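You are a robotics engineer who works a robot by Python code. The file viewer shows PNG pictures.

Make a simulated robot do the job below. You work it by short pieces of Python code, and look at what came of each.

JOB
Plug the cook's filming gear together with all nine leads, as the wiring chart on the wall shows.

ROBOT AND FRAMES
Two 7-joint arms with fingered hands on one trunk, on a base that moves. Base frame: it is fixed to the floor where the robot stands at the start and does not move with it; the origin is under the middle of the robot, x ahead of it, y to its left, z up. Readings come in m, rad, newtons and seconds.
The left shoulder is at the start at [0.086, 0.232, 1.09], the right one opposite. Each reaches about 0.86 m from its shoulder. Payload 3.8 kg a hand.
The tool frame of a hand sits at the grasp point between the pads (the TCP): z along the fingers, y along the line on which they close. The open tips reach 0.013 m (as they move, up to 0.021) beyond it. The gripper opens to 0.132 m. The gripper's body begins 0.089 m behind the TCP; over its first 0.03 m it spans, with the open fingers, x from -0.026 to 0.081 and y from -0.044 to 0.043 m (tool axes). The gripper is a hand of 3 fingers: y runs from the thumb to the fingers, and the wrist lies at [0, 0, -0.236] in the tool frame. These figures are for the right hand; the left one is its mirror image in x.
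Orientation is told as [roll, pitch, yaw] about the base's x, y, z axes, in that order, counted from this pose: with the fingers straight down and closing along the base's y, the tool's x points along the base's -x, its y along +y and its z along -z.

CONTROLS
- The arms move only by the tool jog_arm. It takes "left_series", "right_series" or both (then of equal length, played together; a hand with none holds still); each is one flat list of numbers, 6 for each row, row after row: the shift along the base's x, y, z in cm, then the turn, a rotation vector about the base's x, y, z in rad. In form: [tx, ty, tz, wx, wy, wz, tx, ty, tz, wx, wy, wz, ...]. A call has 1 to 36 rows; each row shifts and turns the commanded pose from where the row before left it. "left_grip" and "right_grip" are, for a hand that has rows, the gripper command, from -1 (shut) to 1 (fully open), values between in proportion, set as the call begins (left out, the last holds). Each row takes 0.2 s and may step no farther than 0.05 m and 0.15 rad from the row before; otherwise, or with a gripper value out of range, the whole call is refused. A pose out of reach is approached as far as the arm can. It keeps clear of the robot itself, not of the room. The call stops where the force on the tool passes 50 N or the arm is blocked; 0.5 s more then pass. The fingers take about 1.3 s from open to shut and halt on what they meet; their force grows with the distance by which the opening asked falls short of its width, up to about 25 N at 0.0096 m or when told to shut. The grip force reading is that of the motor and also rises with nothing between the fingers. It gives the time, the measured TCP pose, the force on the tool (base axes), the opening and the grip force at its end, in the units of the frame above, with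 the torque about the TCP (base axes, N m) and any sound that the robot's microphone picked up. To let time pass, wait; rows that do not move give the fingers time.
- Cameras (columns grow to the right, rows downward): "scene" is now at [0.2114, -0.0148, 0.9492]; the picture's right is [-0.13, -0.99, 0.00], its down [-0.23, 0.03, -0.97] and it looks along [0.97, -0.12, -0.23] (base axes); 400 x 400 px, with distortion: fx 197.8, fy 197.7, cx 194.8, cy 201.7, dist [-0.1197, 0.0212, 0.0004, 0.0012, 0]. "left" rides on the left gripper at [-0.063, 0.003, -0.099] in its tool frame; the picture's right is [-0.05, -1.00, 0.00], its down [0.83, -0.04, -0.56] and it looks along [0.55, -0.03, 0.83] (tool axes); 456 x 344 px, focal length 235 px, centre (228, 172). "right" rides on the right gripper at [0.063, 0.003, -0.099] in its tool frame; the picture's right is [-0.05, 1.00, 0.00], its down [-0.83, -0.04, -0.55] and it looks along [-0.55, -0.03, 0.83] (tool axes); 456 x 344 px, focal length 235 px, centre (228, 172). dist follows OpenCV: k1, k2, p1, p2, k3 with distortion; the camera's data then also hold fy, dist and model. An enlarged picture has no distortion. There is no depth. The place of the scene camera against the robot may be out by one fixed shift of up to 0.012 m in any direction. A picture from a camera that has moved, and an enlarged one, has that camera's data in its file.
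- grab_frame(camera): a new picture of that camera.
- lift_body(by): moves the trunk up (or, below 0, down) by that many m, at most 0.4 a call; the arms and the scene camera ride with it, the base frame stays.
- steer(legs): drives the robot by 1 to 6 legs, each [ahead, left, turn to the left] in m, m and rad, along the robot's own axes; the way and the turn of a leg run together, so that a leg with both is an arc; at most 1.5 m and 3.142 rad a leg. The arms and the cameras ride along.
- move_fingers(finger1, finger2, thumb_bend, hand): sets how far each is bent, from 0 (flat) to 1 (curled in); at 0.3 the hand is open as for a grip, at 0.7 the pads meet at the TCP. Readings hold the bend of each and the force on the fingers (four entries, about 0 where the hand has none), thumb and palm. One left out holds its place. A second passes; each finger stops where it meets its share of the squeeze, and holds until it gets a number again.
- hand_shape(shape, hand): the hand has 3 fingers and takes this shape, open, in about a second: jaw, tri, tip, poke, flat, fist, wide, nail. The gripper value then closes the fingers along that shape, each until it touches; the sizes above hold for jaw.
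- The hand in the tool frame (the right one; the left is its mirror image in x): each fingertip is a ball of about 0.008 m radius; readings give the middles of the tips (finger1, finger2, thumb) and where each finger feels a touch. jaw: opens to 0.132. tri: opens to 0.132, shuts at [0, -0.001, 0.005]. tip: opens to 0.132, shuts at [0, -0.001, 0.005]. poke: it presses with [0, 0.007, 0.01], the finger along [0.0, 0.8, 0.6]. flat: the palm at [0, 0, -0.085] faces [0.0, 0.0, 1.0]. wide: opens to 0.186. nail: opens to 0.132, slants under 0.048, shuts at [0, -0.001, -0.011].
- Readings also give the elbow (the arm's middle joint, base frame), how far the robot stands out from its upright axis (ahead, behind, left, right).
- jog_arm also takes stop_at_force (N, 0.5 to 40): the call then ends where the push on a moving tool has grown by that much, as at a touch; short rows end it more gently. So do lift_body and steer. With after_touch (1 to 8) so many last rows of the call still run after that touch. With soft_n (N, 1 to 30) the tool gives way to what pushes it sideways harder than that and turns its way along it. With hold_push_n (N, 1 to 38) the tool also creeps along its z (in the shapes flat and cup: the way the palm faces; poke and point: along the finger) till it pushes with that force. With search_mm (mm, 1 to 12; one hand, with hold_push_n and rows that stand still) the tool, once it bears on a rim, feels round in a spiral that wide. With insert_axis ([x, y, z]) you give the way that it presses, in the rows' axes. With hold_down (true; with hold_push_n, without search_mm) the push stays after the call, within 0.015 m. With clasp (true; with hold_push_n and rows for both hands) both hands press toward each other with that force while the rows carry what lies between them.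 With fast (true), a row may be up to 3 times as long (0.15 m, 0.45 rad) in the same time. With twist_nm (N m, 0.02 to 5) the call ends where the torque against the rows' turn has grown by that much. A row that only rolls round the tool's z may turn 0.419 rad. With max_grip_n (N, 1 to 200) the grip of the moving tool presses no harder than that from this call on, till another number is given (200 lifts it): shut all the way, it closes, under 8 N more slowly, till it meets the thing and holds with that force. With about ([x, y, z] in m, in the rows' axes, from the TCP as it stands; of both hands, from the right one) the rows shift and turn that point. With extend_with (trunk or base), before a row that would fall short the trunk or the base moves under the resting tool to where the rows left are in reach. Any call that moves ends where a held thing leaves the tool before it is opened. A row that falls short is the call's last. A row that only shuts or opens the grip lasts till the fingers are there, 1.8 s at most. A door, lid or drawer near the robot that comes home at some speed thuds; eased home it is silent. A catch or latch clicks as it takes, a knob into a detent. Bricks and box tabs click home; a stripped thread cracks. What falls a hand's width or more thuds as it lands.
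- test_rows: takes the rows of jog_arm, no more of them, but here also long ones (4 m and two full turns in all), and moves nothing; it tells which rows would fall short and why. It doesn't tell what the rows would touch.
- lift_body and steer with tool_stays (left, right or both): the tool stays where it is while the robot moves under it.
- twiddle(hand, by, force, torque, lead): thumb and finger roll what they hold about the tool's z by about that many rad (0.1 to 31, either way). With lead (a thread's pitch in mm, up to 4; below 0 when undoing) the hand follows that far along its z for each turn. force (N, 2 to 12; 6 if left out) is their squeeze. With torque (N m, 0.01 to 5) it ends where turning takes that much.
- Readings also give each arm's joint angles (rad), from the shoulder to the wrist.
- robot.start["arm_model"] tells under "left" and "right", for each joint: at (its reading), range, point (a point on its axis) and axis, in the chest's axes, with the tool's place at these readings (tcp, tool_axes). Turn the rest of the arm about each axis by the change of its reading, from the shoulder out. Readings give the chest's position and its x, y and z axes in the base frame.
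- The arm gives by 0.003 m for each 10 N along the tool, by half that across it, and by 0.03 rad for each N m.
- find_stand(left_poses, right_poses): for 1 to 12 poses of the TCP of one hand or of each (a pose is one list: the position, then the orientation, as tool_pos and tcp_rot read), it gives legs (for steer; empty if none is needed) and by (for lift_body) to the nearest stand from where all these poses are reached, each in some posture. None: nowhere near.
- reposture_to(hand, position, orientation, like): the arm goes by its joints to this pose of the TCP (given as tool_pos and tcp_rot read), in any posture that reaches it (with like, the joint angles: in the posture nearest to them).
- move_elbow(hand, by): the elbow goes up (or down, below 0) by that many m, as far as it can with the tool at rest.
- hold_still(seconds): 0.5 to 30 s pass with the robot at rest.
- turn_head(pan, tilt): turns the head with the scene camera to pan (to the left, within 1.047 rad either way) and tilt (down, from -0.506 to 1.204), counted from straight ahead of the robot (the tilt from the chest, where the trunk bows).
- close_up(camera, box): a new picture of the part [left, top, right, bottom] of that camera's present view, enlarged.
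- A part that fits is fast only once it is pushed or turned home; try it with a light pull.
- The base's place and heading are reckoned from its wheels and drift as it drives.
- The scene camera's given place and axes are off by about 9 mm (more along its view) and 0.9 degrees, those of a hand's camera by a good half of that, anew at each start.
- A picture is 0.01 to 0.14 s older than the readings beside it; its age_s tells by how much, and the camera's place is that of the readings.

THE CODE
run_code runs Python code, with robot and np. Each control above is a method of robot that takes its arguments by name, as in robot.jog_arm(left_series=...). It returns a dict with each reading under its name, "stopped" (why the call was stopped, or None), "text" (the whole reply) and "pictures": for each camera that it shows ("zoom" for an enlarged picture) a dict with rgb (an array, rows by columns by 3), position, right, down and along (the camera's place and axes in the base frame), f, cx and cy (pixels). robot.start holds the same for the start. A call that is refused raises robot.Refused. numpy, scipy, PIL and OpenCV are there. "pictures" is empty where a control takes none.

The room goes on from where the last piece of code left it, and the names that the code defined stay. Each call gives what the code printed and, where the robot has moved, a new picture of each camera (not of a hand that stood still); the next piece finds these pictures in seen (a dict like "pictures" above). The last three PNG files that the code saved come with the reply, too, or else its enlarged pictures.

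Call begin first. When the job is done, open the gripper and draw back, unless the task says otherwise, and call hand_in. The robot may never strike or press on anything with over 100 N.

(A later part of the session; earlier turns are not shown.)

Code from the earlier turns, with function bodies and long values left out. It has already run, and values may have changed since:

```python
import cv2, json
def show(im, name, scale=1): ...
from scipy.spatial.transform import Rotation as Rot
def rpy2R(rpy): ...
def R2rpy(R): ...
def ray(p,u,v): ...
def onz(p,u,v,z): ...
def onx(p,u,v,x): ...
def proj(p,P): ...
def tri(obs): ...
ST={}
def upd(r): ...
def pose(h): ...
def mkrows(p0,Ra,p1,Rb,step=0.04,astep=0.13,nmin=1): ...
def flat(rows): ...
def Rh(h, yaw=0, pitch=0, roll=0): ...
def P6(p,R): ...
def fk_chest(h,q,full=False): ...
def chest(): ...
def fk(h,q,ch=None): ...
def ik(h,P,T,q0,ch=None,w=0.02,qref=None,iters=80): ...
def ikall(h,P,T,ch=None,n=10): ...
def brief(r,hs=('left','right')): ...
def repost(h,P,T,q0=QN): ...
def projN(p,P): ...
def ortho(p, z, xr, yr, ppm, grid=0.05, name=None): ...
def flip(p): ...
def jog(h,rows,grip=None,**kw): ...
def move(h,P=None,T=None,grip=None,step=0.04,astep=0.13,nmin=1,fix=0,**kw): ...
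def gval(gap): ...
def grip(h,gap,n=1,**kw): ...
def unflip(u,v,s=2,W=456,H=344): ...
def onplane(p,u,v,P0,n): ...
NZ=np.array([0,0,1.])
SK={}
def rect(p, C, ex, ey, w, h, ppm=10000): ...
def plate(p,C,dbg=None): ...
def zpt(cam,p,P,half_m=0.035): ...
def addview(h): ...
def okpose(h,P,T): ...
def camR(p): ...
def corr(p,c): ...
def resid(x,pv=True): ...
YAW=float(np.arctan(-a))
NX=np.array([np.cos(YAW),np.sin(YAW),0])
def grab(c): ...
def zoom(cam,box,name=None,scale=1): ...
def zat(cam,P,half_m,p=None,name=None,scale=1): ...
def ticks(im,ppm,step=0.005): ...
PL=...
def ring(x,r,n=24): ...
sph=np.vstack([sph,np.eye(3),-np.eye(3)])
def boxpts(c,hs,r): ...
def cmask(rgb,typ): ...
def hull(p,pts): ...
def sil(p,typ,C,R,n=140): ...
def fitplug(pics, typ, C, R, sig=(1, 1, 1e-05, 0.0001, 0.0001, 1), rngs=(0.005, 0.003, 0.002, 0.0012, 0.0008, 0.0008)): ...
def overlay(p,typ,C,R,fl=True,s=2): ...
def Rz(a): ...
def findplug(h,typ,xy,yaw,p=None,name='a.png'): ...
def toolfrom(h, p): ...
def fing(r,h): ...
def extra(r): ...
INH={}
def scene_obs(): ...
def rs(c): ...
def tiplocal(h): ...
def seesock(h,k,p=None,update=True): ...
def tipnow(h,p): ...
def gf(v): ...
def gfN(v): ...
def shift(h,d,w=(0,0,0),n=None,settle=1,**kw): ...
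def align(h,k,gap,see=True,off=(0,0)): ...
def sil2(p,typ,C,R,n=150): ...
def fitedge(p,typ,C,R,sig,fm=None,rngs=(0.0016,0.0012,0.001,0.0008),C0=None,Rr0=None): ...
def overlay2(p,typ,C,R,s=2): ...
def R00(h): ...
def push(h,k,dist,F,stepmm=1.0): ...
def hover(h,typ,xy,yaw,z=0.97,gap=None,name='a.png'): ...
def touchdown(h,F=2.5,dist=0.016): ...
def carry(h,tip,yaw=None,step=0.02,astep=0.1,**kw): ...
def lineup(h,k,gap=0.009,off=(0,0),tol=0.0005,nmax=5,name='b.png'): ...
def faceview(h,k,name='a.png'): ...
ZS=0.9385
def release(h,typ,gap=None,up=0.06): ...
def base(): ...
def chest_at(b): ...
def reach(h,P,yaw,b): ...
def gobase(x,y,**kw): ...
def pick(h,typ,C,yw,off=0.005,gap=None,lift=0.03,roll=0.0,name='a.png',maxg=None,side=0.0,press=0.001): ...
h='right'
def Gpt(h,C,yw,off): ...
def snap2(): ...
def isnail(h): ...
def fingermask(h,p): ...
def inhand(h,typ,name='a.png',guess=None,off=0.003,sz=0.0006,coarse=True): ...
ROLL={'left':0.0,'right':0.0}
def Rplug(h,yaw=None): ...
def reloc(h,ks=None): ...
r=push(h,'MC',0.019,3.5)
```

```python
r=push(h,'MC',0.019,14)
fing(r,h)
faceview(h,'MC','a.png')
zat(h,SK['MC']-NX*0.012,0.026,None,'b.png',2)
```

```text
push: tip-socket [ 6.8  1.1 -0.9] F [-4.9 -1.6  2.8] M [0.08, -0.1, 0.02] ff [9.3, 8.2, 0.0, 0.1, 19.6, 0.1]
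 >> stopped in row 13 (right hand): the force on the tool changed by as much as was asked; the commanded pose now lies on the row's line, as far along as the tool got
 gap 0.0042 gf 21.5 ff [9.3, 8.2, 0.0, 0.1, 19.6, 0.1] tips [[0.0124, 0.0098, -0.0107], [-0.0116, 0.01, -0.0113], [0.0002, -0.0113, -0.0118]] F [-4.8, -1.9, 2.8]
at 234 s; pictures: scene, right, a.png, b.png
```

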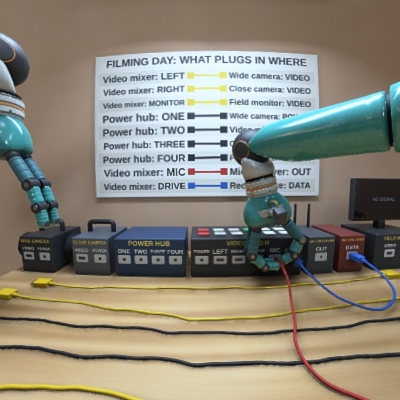

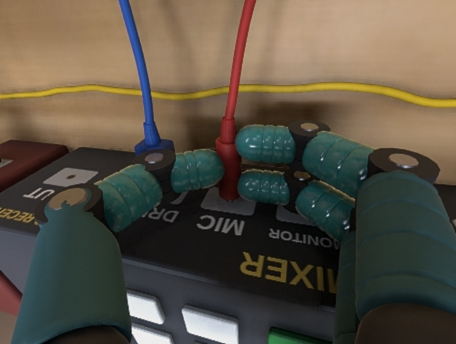

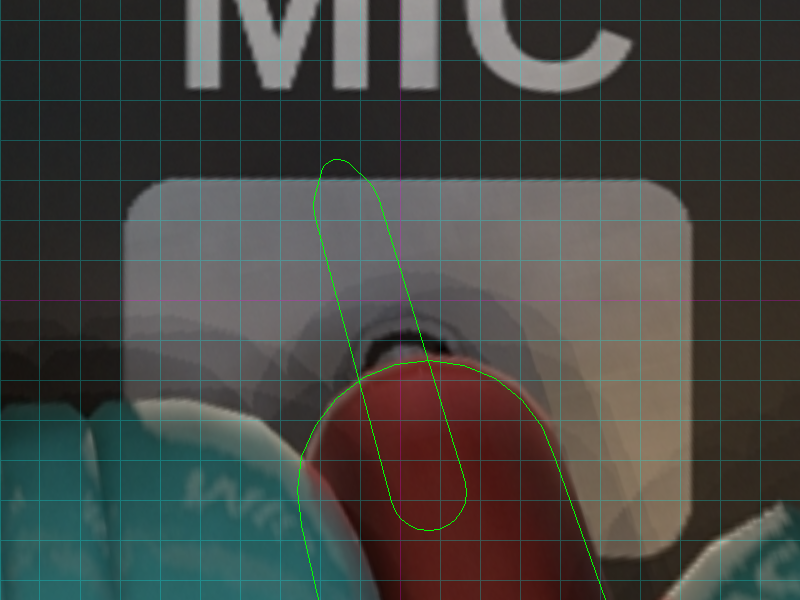

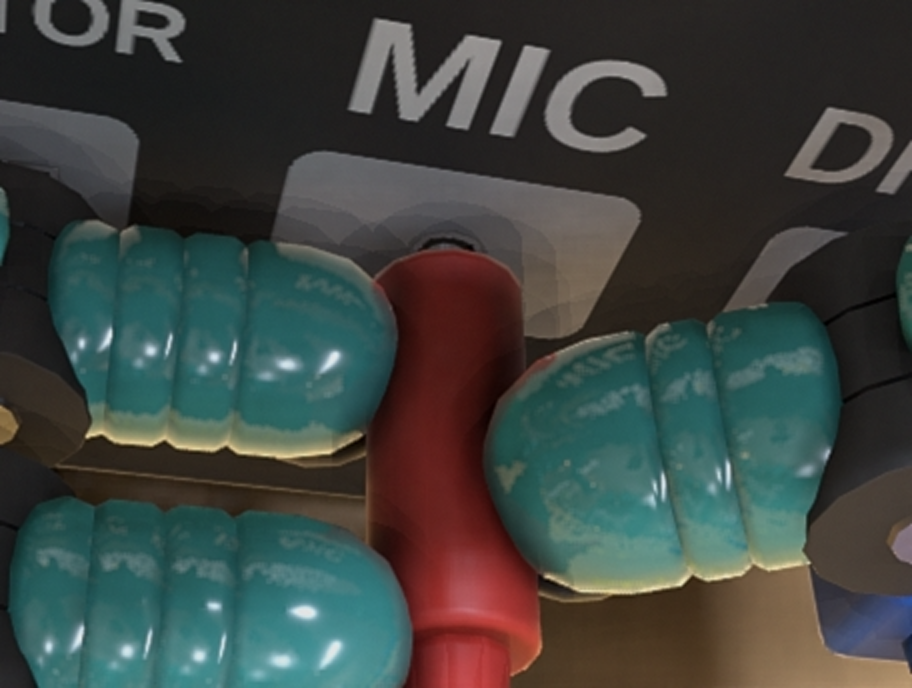

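```python
def relieve(h,gain=0.0003):
    r=upd(robot.hold_still(seconds=0.6));F=np.array(r[h+'_mean force']);Fl=F-NX*(F@NX);print('side load',gfN(F))
    if np.linalg.norm(Fl)>1.0:
        shift(h,np.clip(Fl*gain,-0.0012,0.0012),settle=2);r=upd(robot.hold_still(seconds=0.6));print('  now',gfN(np.array(r[h+'_mean force'])))
relieve(h)
r=push(h,'MC',0.014,16)
fing(r,h);print(r.get('right_touch'))
faceview(h,'MC','a.png')
zat(h,SK['MC']-NX*0.012,0.026,None,'b.png',2)
```

```text
side load [-4.9 -0.6  2.9]
  now [-5.7 -0.7  1.2]
push: tip-socket [11.   1.9  0.6] F [-8.6 -1.3  2.2] M [0.08, -0.24, 0.25] ff [8.8, 13.9, 0.0, 0.1, 19.7, 0.0]
 >> heard: snap | stopped in row 11 (right hand): the force on the tool changed by as much as was asked; the commanded pose now lies on the row's line, as far along as the tool got
 gap 0.0041 gf 20.5 ff [8.8, 13.9, 0.0, 0.1, 19.7, 0.0] tips [[0.0124, 0.0098, -0.0107], [-0.0126, 0.0085, -0.0105], [0.0002, -0.0113, -0.0118]] F [-8.5, -1.9, 2.2]
[[0.0113, 0.0035, -0.0092], [-0.0115, 0.0046, -0.0087], [0.0012, -0.0066, -0.0106]]
at 238 s; pictures: scene, right, a.png, b.png
```

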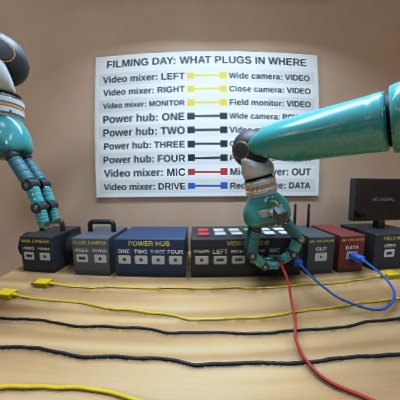

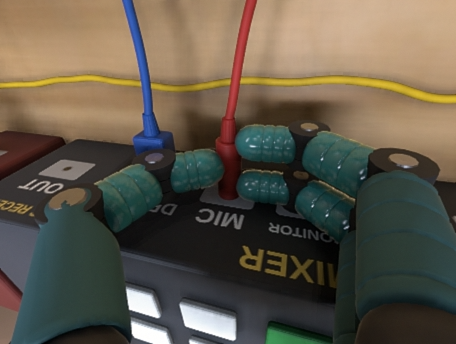

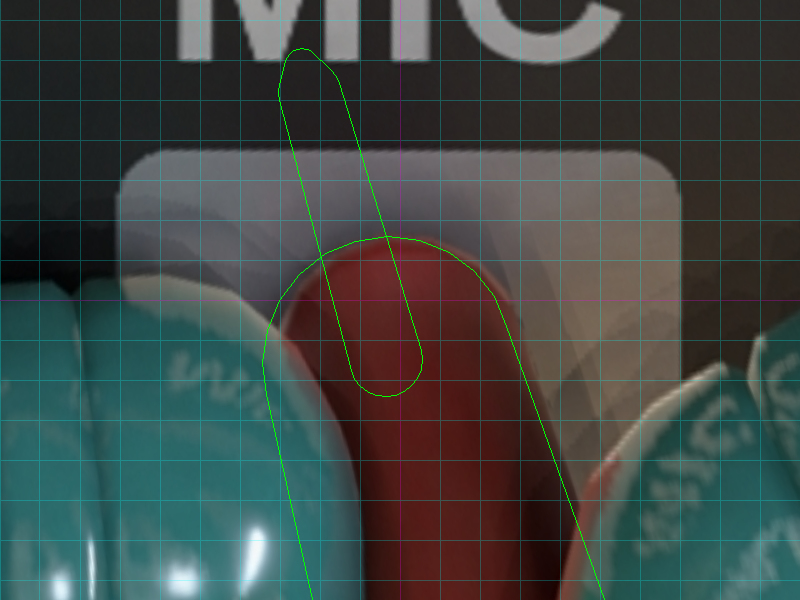

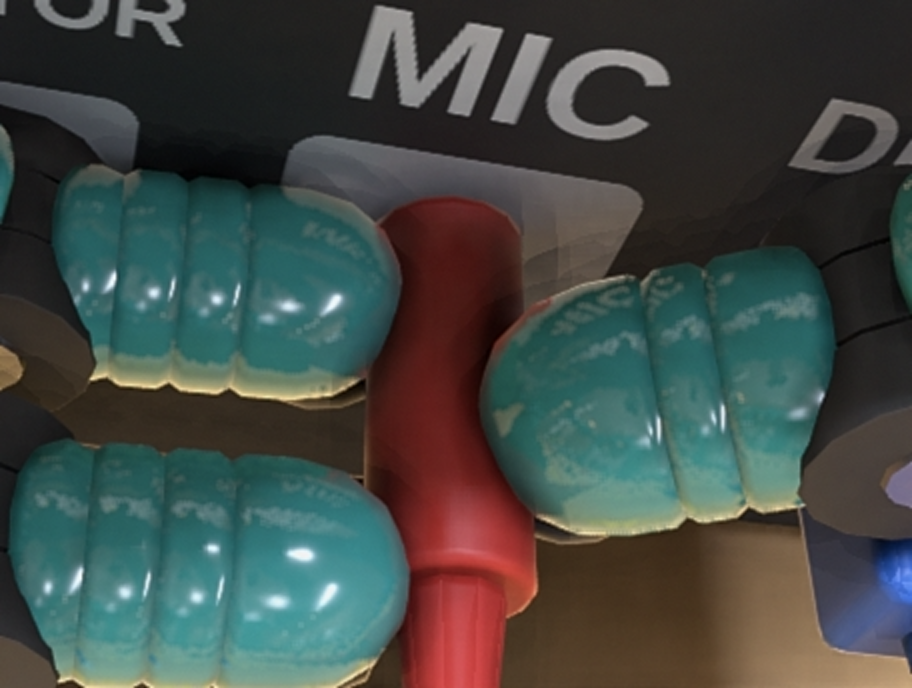

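```python
shift(h,-NX*0.0015)
r=grip(h,0.018,n=2);fing(r,h);extra(r)
shift(h,-NX*0.004)
faceview(h,'MC','a.png')
r=jog(h,[[0]*6]*4,grip=-1,max_grip_n=18);fing(r,h)
r=push(h,'MC',0.008,12)
faceview(h,'MC','b.png')
```

```text
gap 0.0194 gf 0.1 ff [0.0, 1.7, 0.1, 0.0, 0.2, 0.1] tips [[0.0114, 0.0166, -0.0094], [-0.012, 0.019, -0.0114], [-0.0001, -0.0177, -0.0125]] F [-1.5, 0.0, -0.6]
 gap 0.0053 gf 18.0 ff [6.4, 7.2, 0.1, 0.1, 13.1, 0.0] tips [[0.012, 0.0086, -0.0111], [-0.0118, 0.0103, -0.0111], [0.0004, -0.0116, -0.0128]] F [-0.5, 0.4, -0.2]
push: tip-socket [9.3 0.9 0.3] F [-5.4  0.9  1.6] M [0.02, -0.06, 0.07] ff [8.4, 8.4, 0.0, 0.0, 16.1, 0.0]
 >> stopped in row 7 (right hand): the force on the tool changed by as much as was asked; the commanded pose now lies on the row's line, as far along as the tool got
at 245 s; pictures: scene, a.png, b.png
```

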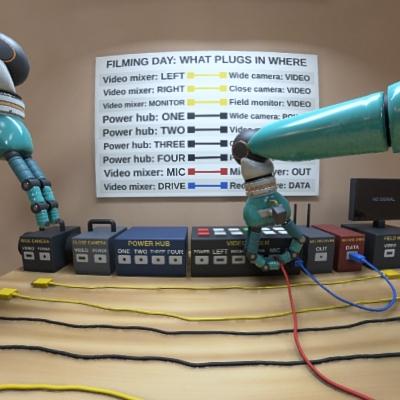

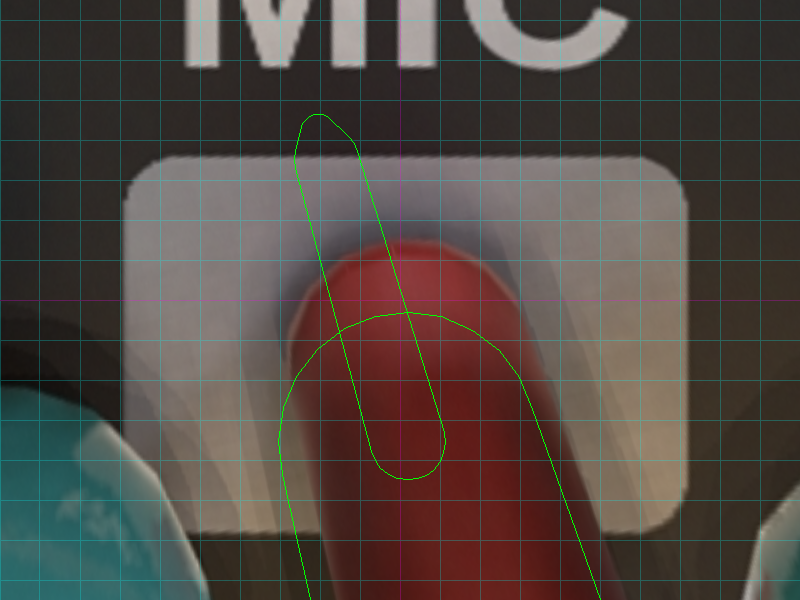

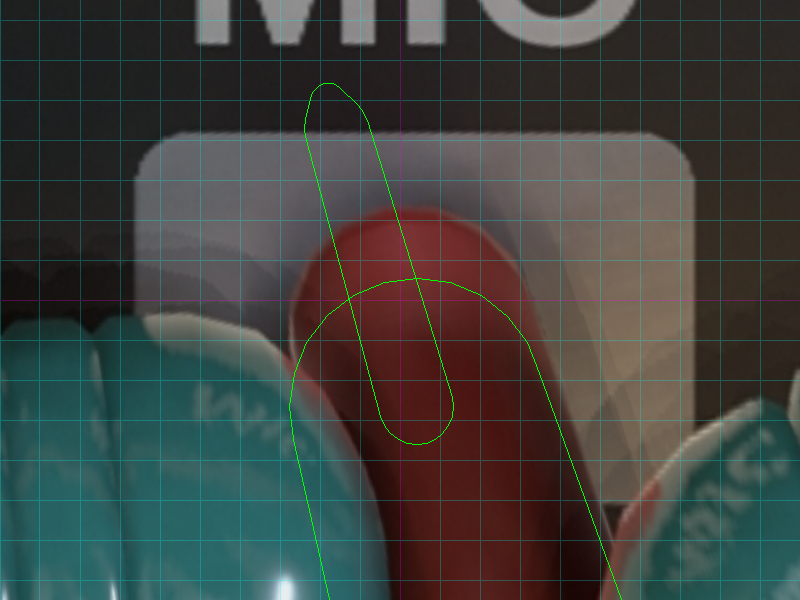

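```python
release(h,'red',gap=0.021)
ROLL[h]=0
r=move(h,[0.80,-0.33,1.03],Rh(h,YAW,-0.2))
r=move(h,[0.76,-0.36,1.03],Rh(h,YAW-np.pi/2,0))
p=grab(h);show(flip(p),'a.png',2)
ps=grab('scene');zat('scene',SK['MC']-NX*0.02,0.05,ps,'b.png',2)
```

```text
gap 0.0229 gf 0.0 ff [0.0, 0.9, 0.1, 0.1, 1.0, 0.0] tips [[0.0115, 0.0187, -0.0113], [-0.012, 0.0208, -0.0112], [-0.0003, -0.0204, -0.0125]] F [-1.2, 1.7, 1.9]
 gap 0.0215 gf 0.0 ff [0.0, 0.1, 0.0, 0.1, 0.1, 0.1] tips [[0.0115, 0.0187, -0.0113], [-0.013, 0.0175, -0.0108], [-0.0003, -0.0204, -0.0125]] F [0.2, 0.0, 0.8]
at 255 s; pictures: scene, right, a.png, b.png
```

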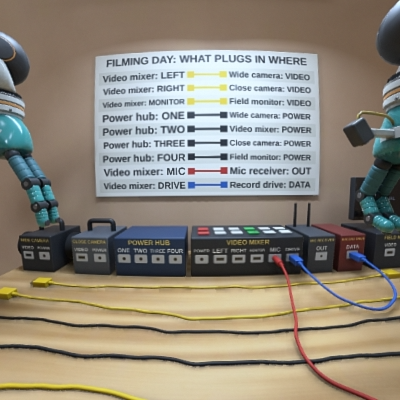

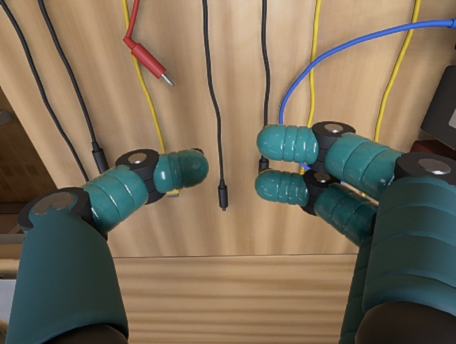

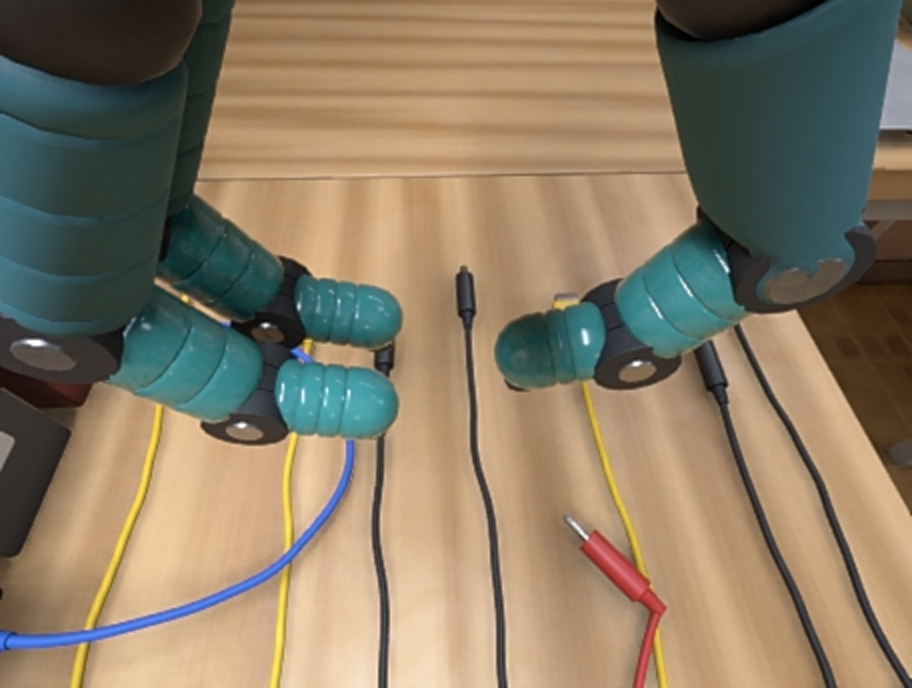

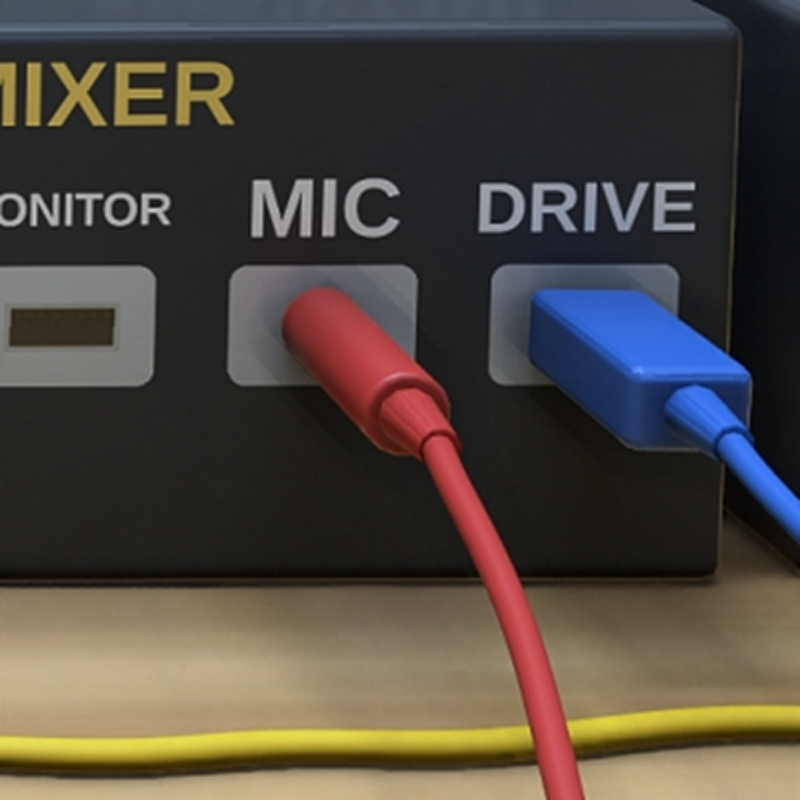

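```python
C=onz(p,*unflip(615,563),0.906);tp=onz(p,*unflip(567,518),0.906);yw=float(np.arctan2(*(tp-C)[1::-1]));print(C,yw)
r=move(h,[C[0]-0.01,C[1]+0.005,0.98],Rh(h,yw,0),grip=gval(0.04));brief(r,[h])
p=grab(h);ortho(p,0.903,[C[0]-0.12,C[0]+0.12],[C[1]-0.15,C[1]+0.15],3500,grid=0.02,name='b.png')
C,yw=findplug(h,'red',C,yw,p)
```

```text
[ 0.6845 -0.3356  0.906 ] -0.7765211836716212
t=256.3 stopped=None
 right pos [0.6757, -0.3304, 0.9802] rot [0.004, -0.004, -0.77] F [0.1, 0.4, -0.3] M [0.0, 0.0, -0.02] gap 0.0378 gf 0.1 q [1.52, 1.36, -1.24, 2.3, 1.69, -1.47, 0.54]
plug red [ 0.6853 -0.3358  0.906 ] yaw -0.809 score 0.95 133 0.32
at 256 s; pictures: scene, right, b.png, a.png
```

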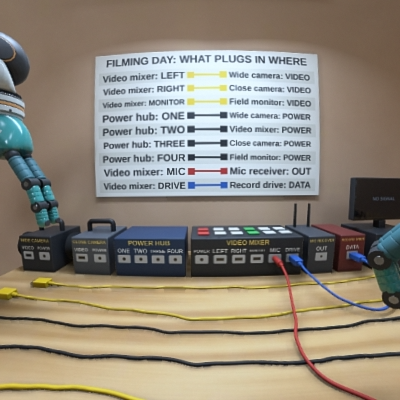

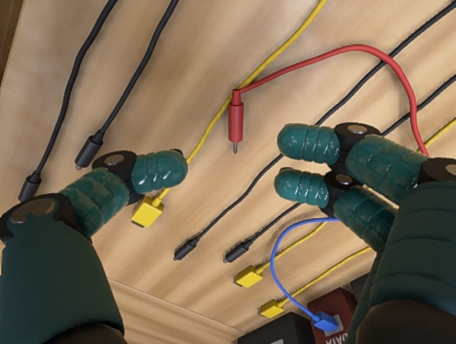

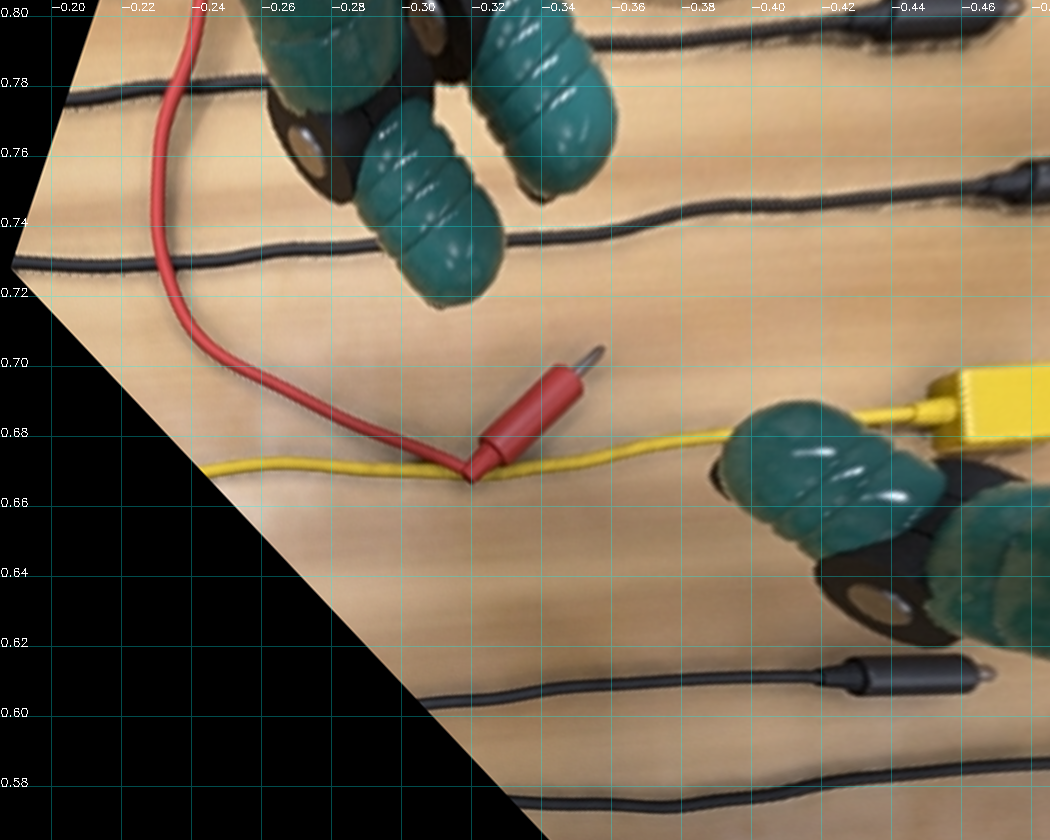

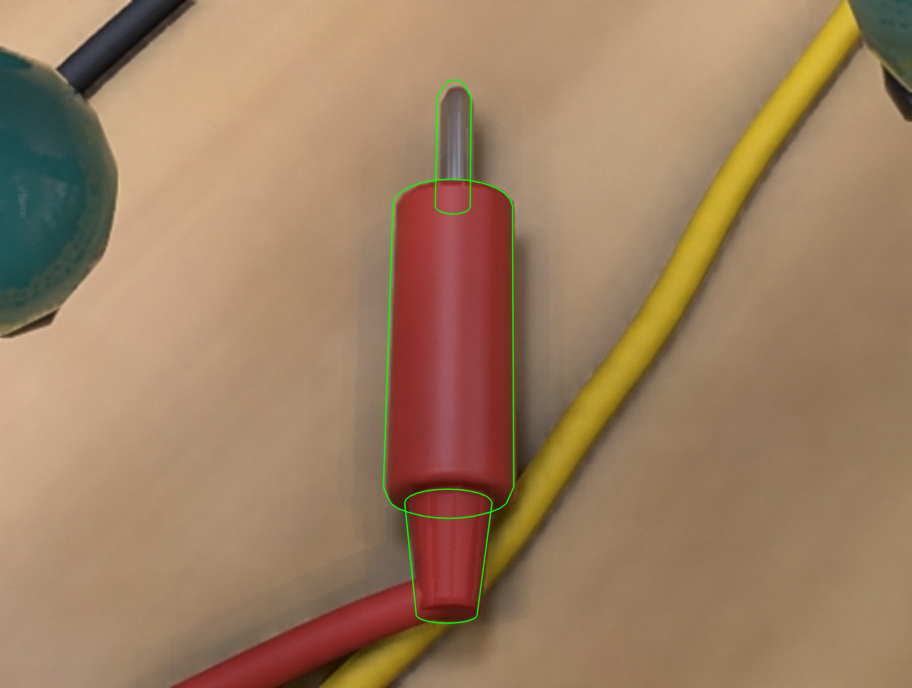

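```python
def shape(h,s,gap):
    if ST[h+'_shape']!=s:
        assert pose(h)[0][2]>0.955
        upd(robot.hand_shape(shape=s,hand=h))
    return grip(h,gap,n=1)
def plough(h,A,B,yaw,gap=0.003):
    r=move(h,[A[0],A[1],max(pose(h)[0][2],0.96)],Rh(h,yaw,0));shape(h,'jaw',gap)
    r=move(h,[A[0],A[1],0.924],step=0.02);r=touchdown(h)
    shift(h,[0,0,0.0004],settle=0)
    d=np.array([B[0]-A[0],B[1]-A[1],0]);r=shift(h,d,n=int(np.linalg.norm(d)/0.005)+1,stop_at_force=8);print('plough F',r[h+'_force'],r['stopped'])
    r=shift(h,-d/np.linalg.norm(d)*0.004+[0,0,0.01],settle=0);r=shift(h,[0,0,0.04])
plough(h,[0.707,-0.385],[0.652,-0.378],YAW-np.pi/2)
r=move(h,[C[0]-0.01,C[1]+0.005,0.98],Rh(h,yw,0),grip=gval(0.06))
p=grab(h);ortho(p,0.903,[C[0]-0.12,C[0]+0.12],[C[1]-0.15,C[1]+0.15],3500,grid=0.02,name='b.png')
C,yw=findplug(h,'red',C,yw,p)
```

```text
touch z 0.915 F [0.4, -0.6, -0.2] [0.0, 0.1, 0.0, 0.0, 0.3, 0.0] stopped
plough F [-0.4, -0.9, 0.7] None
plug red [ 0.6863 -0.3372  0.906 ] yaw -0.813 score 0.94 136 0.2
at 274 s; pictures: scene, right, b.png, a.png
```

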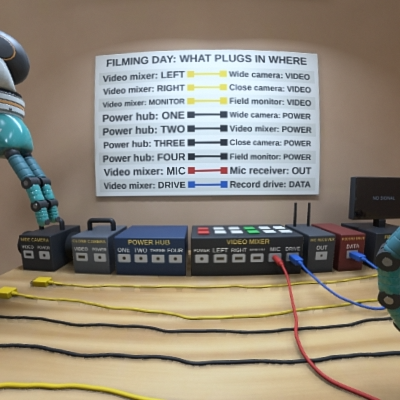

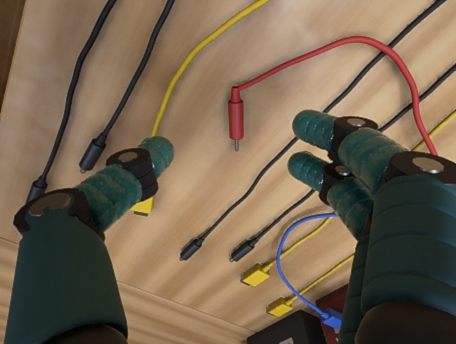

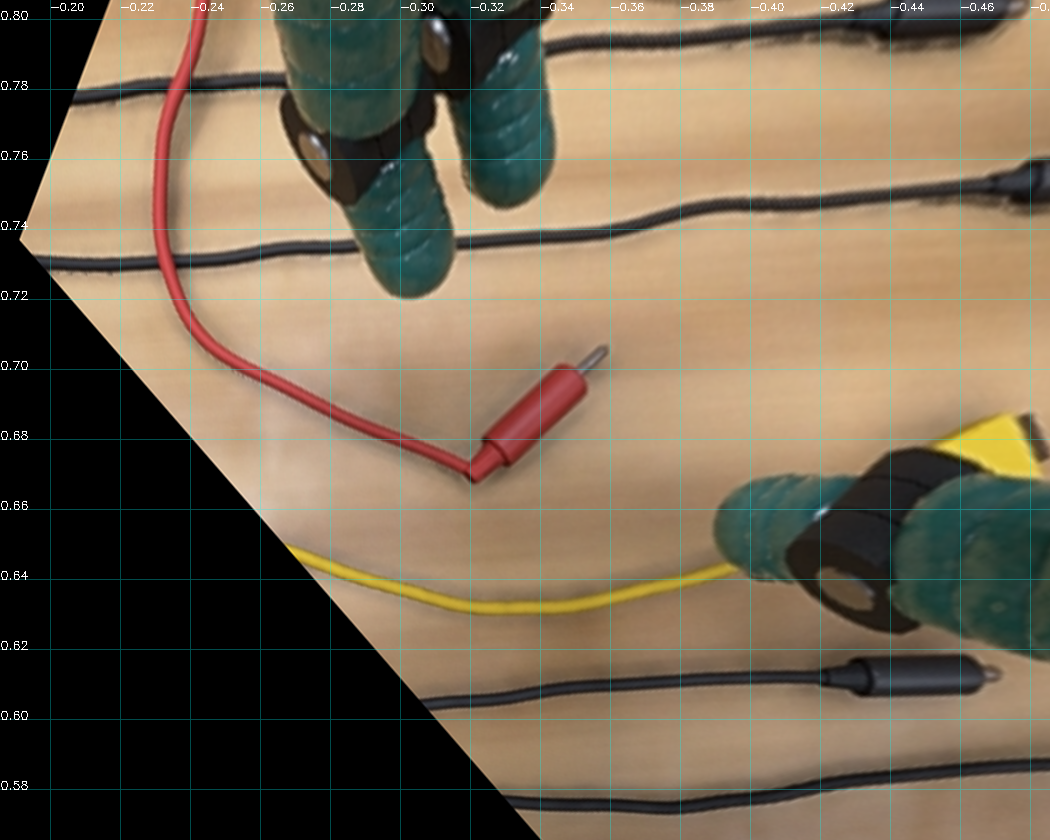

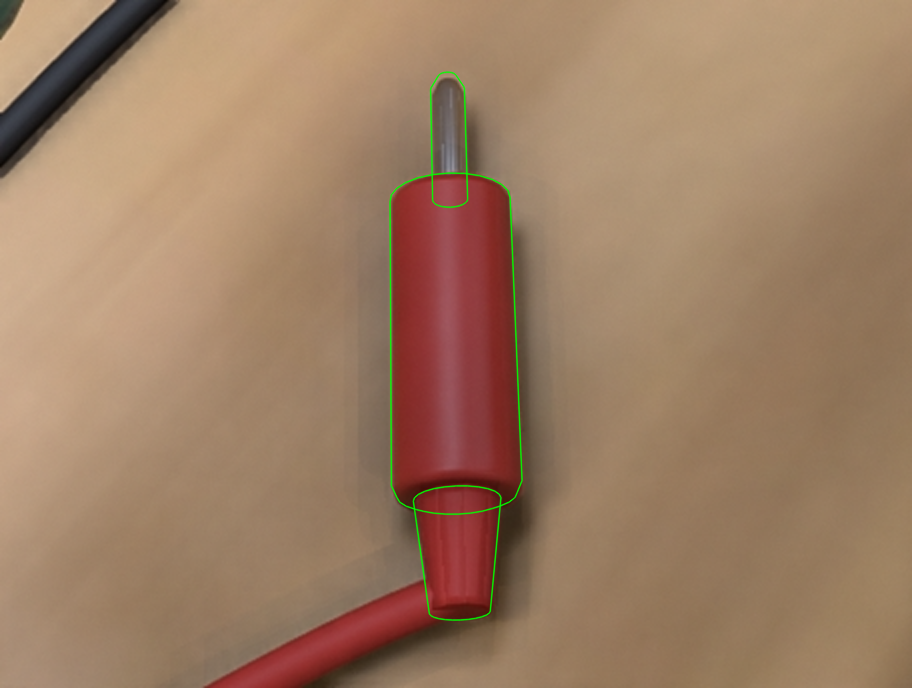

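```python
def picknail(h,typ,C,yw,off=0.0055,lift=0.035,name='a.png',G1=20):
    if not isnail(h):
        P=pose(h)[0]
        if P[2]<0.97:move(h,[P[0],P[1],0.97])
    shape(h,'nail',0.021)
    G=Gpt(h,C,yw,off)
    r=move(h,[G[0],G[1],0.92],Rh(h,yw,0),step=0.02)
    p=grab(h);C,yw=findplug(h,typ,C,yw,p,name=None);P,T=toolfrom(h,p)
    G=Gpt(h,C,yw,off);G[2]=0.905
    r=shift(h,G-P,Rot.from_matrix(Rh(h,yw,0)@T.T).as_rotvec())
    r=touchdown(h,dist=0.016)
    if r[h+'_tool_pos'][2]>0.8988 or not r['stopped']: print('unexpected touch height',r.get(h+'_touch'));return False
    # fine correction along the plug
    p=grab(h);C2,yw2=findplug(h,typ,C,yw,p,name=None);P,T=toolfrom(h,p);e=Gpt(h,C2,yw2,off)-P;e[2]=0;print('residual',e*1000)
    if 0.0009<np.linalg.norm(e)<0.005:
        shift(h,[0,0,0.0015],settle=0);shift(h,e);touchdown(h,dist=0.006)
    r=jog(h,[[0]*6]*2,hold_push_n=3)
    r=jog(h,[[0]*6]*4,grip=-1,max_grip_n=5,hold_push_n=3);fing(r,h)
    r=jog(h,[[0,0,0.5,0,0,0]]*2);extra(r)
    if r['stopped']:return False
    for g in (12,G1):r=jog(h,[[0]*6]*4,grip=-1,max_grip_n=g)
    r=jog(h,[[0,0,0.5,0,0,0]]*int((lift-0.01)/0.005));fing(r,h);extra(r)
    inhand(h,typ,name=name,off=off)
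    return True
picknail(h,'red',C,yw)
```

```text
plug red [ 0.685  -0.3384  0.906 ] yaw -0.815 score 0.84 91 0.32
touch z 0.8977 F [0.2, -1.0, 1.3] [0.0, 0.1, 0.0, 0.0, 0.5, 0.0] stopped
plug red [ 0.6812 -0.3423  0.906 ] yaw -0.754 score 0.73 67 0.29
residual [-4.2679 -3.5062  0.    ]
 gap 0.0094 gf 5.7 ff [1.9, 2.8, 0.0, 0.1, 2.9, 0.0] tips [[0.0111, 0.0108, -0.011], [-0.0113, 0.0117, -0.0108], [0.0006, -0.014, -0.013]] F [0.4, 0.8, 1.2]
 gap 0.0056 gf 19.7 ff [8.7, 7.6, 0.0, 0.0, 16.4, 0.1] tips [[0.0119, 0.0099, -0.0113], [-0.0115, 0.0103, -0.0118], [-0.0001, -0.0116, -0.0118]] F [-0.4, 0.0, 0.3]
in hand red [-0.005  -0.0019 -0.0087] roll,pitch,yaw [ 0.     -0.0012  0.0161] {'n': 105, 'rms': 0.14, 'sd': array([0.0004, 0.0001, 0.0005, 0.001 , 0.0164, 0.0035])}
at 287 s; pictures: scene, right, a.png
```

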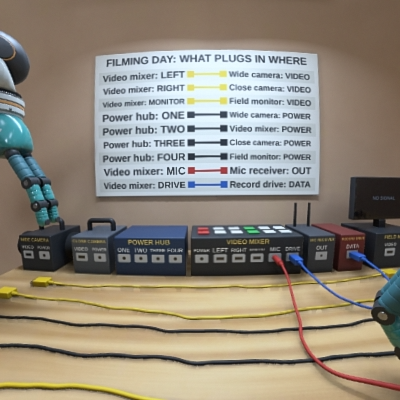

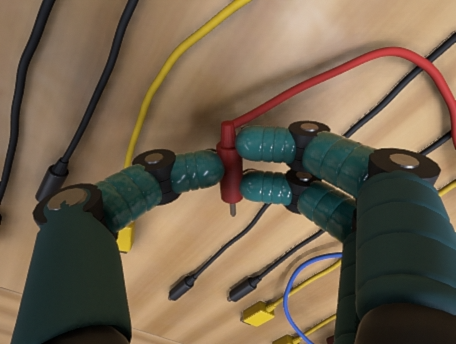

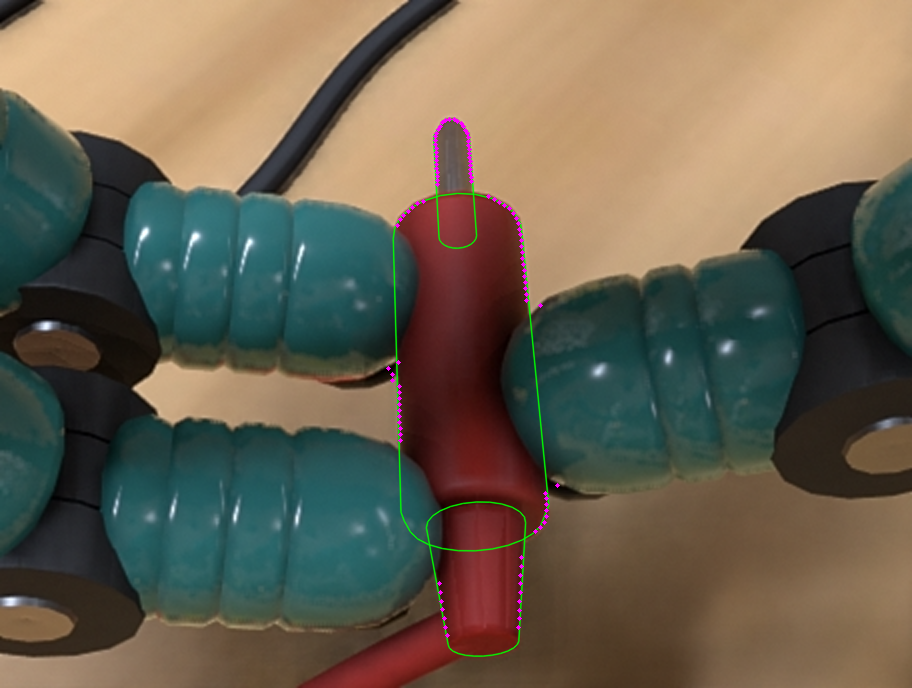

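```python
carry(h,[0.78,-0.37,0.975],YAW-0.3)
carry(h,SK['RO']-NX*0.04+NZ*0.03)
carry(h,SK['RO']-NX*0.025)
inhand(h,'red',guess=INH[h][1:],coarse=False,name=None)
if lineup(h,'RO',gap=0.012):
    r=push(h,'RO',0.019,3.5)
    faceview(h,'RO','a.png')
```

```text
carry [ 0.747 -0.359  0.967] F [-0.3, 0.3, -0.2] gap 0.0053 q [ 1.45  1.33 -1.22  2.03  1.66 -1.5  -0.23]
carry [ 0.883 -0.371  0.959] F [-0.5, 0.8, 0.1] gap 0.0053 q [ 1.5   1.05 -1.24  1.39  1.63 -1.55 -0.9 ]
carry [ 0.896 -0.367  0.93 ] F [-0.4, 0.2, 0.0] gap 0.0053 q [ 1.47  1.   -1.25  1.32  1.59 -1.5  -0.92]
in hand red [-0.0046 -0.002  -0.0087] roll,pitch,yaw [0.     0.0239 0.0121] {'n': 106, 'rms': 0.21, 'sd': array([0.0004, 0.0001, 0.0005, 0.001 , 0.017 , 0.0035])}
socket RO [ 0.9544 -0.3663  0.9385] shift (n,t) mm [-1.9 -0.9] size [27.5 18.3]
  err [-12.8   2.7  -1.6] ang [-0.001 -0.022  0.006]
socket RO [ 0.9538 -0.3668  0.9385] shift (n,t) mm [-0.7 -0.4] size [27.  18.2]
  err [ 2.   0.1 -1.5] ang [-0.0013  0.0028 -0.0016]
socket RO [ 0.9555 -0.366   0.9385] shift (n,t) mm [1.8 0.6] size [27.7 18.5]
  err [-2.5 -0.   2.7] ang [-0.0028  0.0041 -0.001 ]
socket RO [ 0.9553 -0.3666  0.9385] shift (n,t) mm [-0.2 -0.5] size [27.5 18.2]
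  err [ 0.4  0.1 -0.2] ang [-0.0009  0.0044 -0.0034]
push: tip-socket [ 3.3 -0.3 -0.9] F [-1.5 -0.3  0.5] M [0.02, -0.01, 0.02] ff [8.9, 7.4, 0.0, 0.0, 15.3, 0.0]
 >> stopped in row 18 (right hand): the force on the tool changed by as much as was asked; the commanded pose now lies on the row's line, as far along as the tool got
at 298 s; pictures: scene, right, b.png, a.png
```

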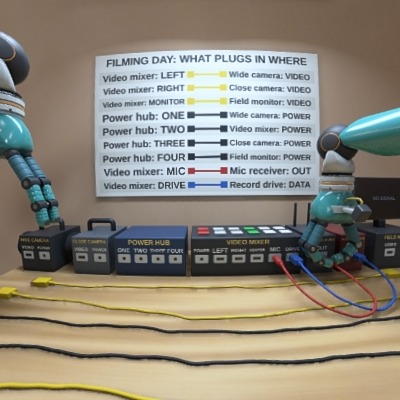

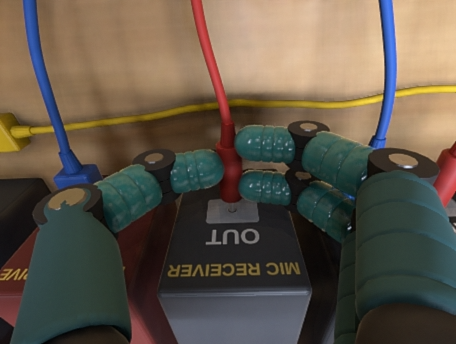

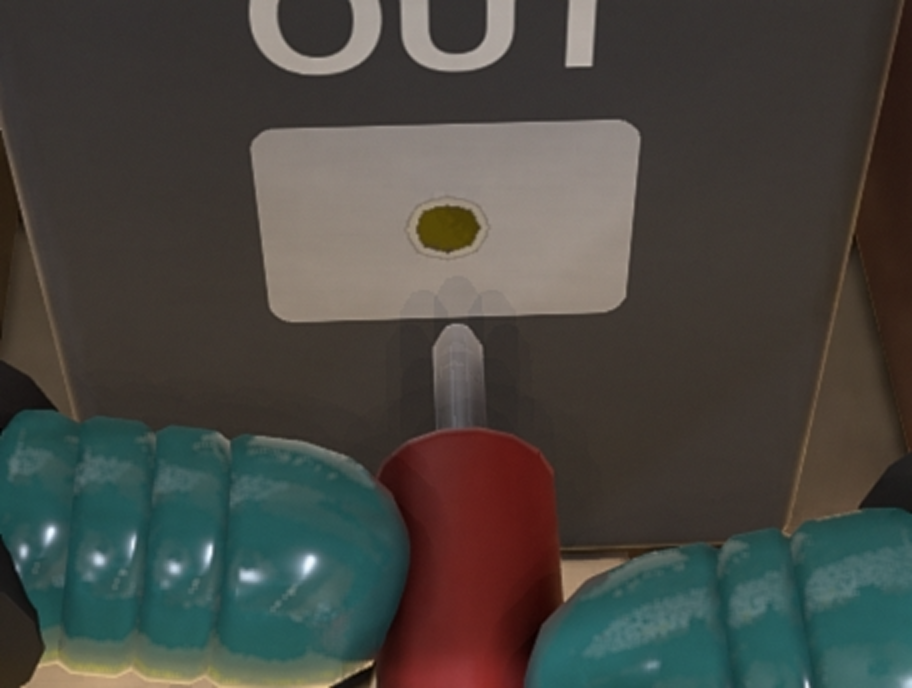

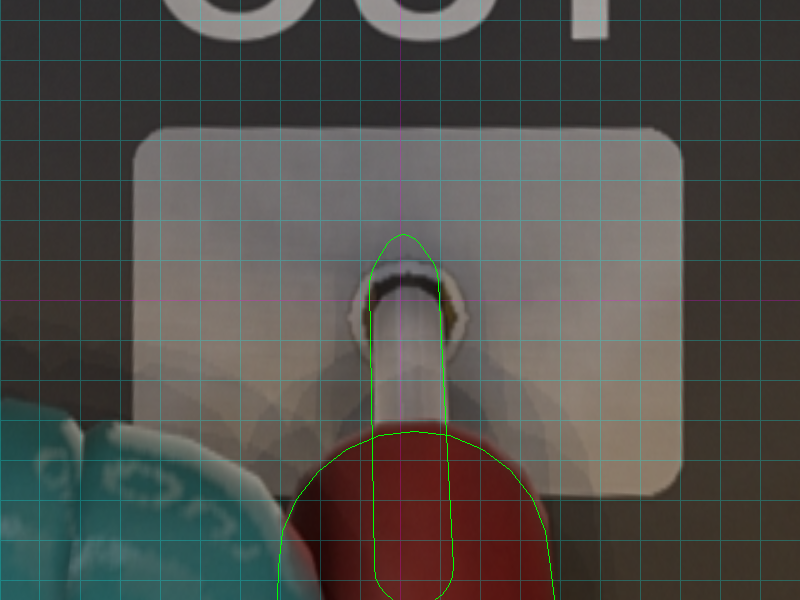

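```python
def home(h,k,F=19):
    for i in range(3):
        relieve(h)
        r=push(h,k,0.012+PL[INH[h][0]]['tl'] if i==0 else 0.013,F if i else 13)
        if 'snap' in r['text']:return True
    return False
ok=home(h,'RO');faceview(h,'RO','a.png');print(ok)
```

```text
side load [-0.7 -0.   0.1]
push: tip-socket [11.4 -0.3  0.4] F [-4.8 -0.4  1.8] M [0.0, -0.05, 0.05] ff [10.3, 8.9, 0.0, 0.0, 17.6, 0.0]
 >> heard: snap | stopped in row 16 (right hand): the force on the tool changed by as much as was asked; the commanded pose now lies on the row's line, as far along as the tool got
True
at 302 s; pictures: scene, right, a.png
```

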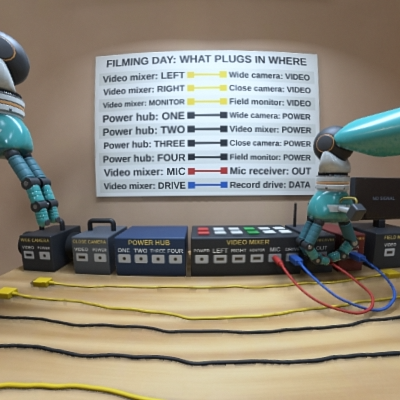

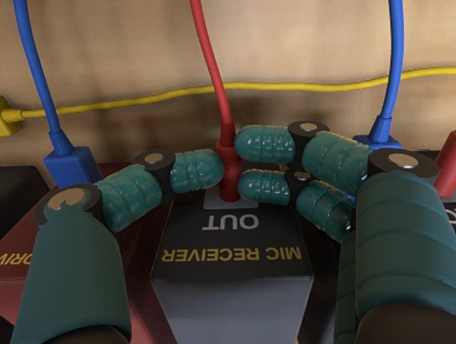

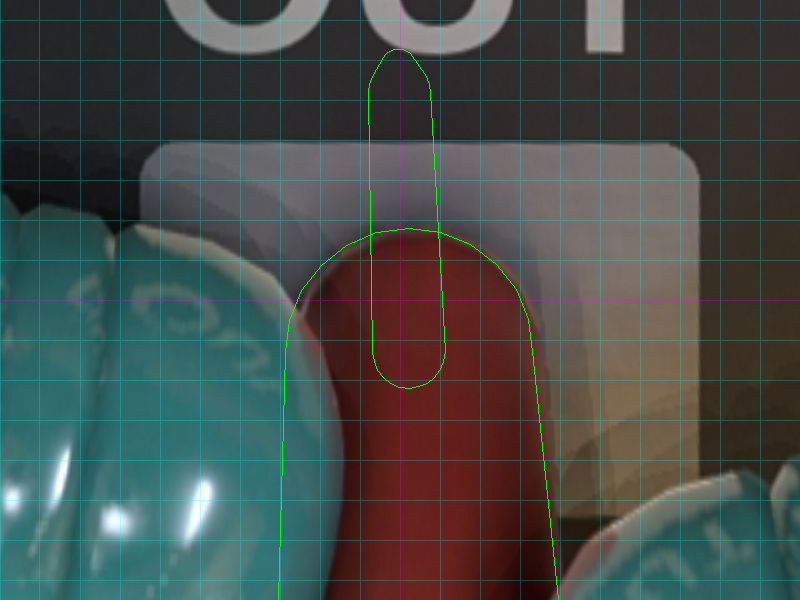

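```python
r=push(h,'RO',0.006,11);faceview(h,'RO','a.png')
release(h,'red',gap=0.021)
r=move(h,[0.80,-0.36,1.08],Rh(h,YAW,-0.1));shape(h,'jaw',0.13)
p=grab(h);ortho(p,0.903,[0.6,1.0],[-0.65,-0.1],1800,name='b.png')
r=move('left',[0.80,0.16,1.06],Rh('left',YAW,-0.1))
p=grab('left');ortho(p,0.903,[0.6,1.0],[-0.1,0.4],1800,name='c.png')
```

```text
push: tip-socket [12.4  0.2  1.5] F [-7.4 -1.3  2.5] M [0.02, -0.15, 0.07] ff [10.7, 9.3, 0.1, 0.0, 18.0, 0.0]
 >> stopped in row 6 (right hand): the force on the tool changed by as much as was asked; the commanded pose now lies on the row's line, as far along as the tool got
 gap 0.0222 gf 0.1 ff [0.0, 0.2, 0.0, 0.0, 0.0, 0.0] tips [[0.0129, 0.0194, -0.0113], [-0.0125, 0.0193, -0.0113], [0.0002, -0.0198, -0.0118]] F [0.0, 0.1, 0.6]
 gap 0.0216 gf 0.1 ff [0.0, 0.0, 0.0, 0.0, 0.1, 0.0] tips [[0.0129, 0.0194, -0.0113], [-0.0124, 0.0185, -0.0108], [0.0002, -0.0198, -0.0118]] F [0.2, -0.2, -0.3]
at 313 s; pictures: scene, right, left, a.png, b.png, c.png
```

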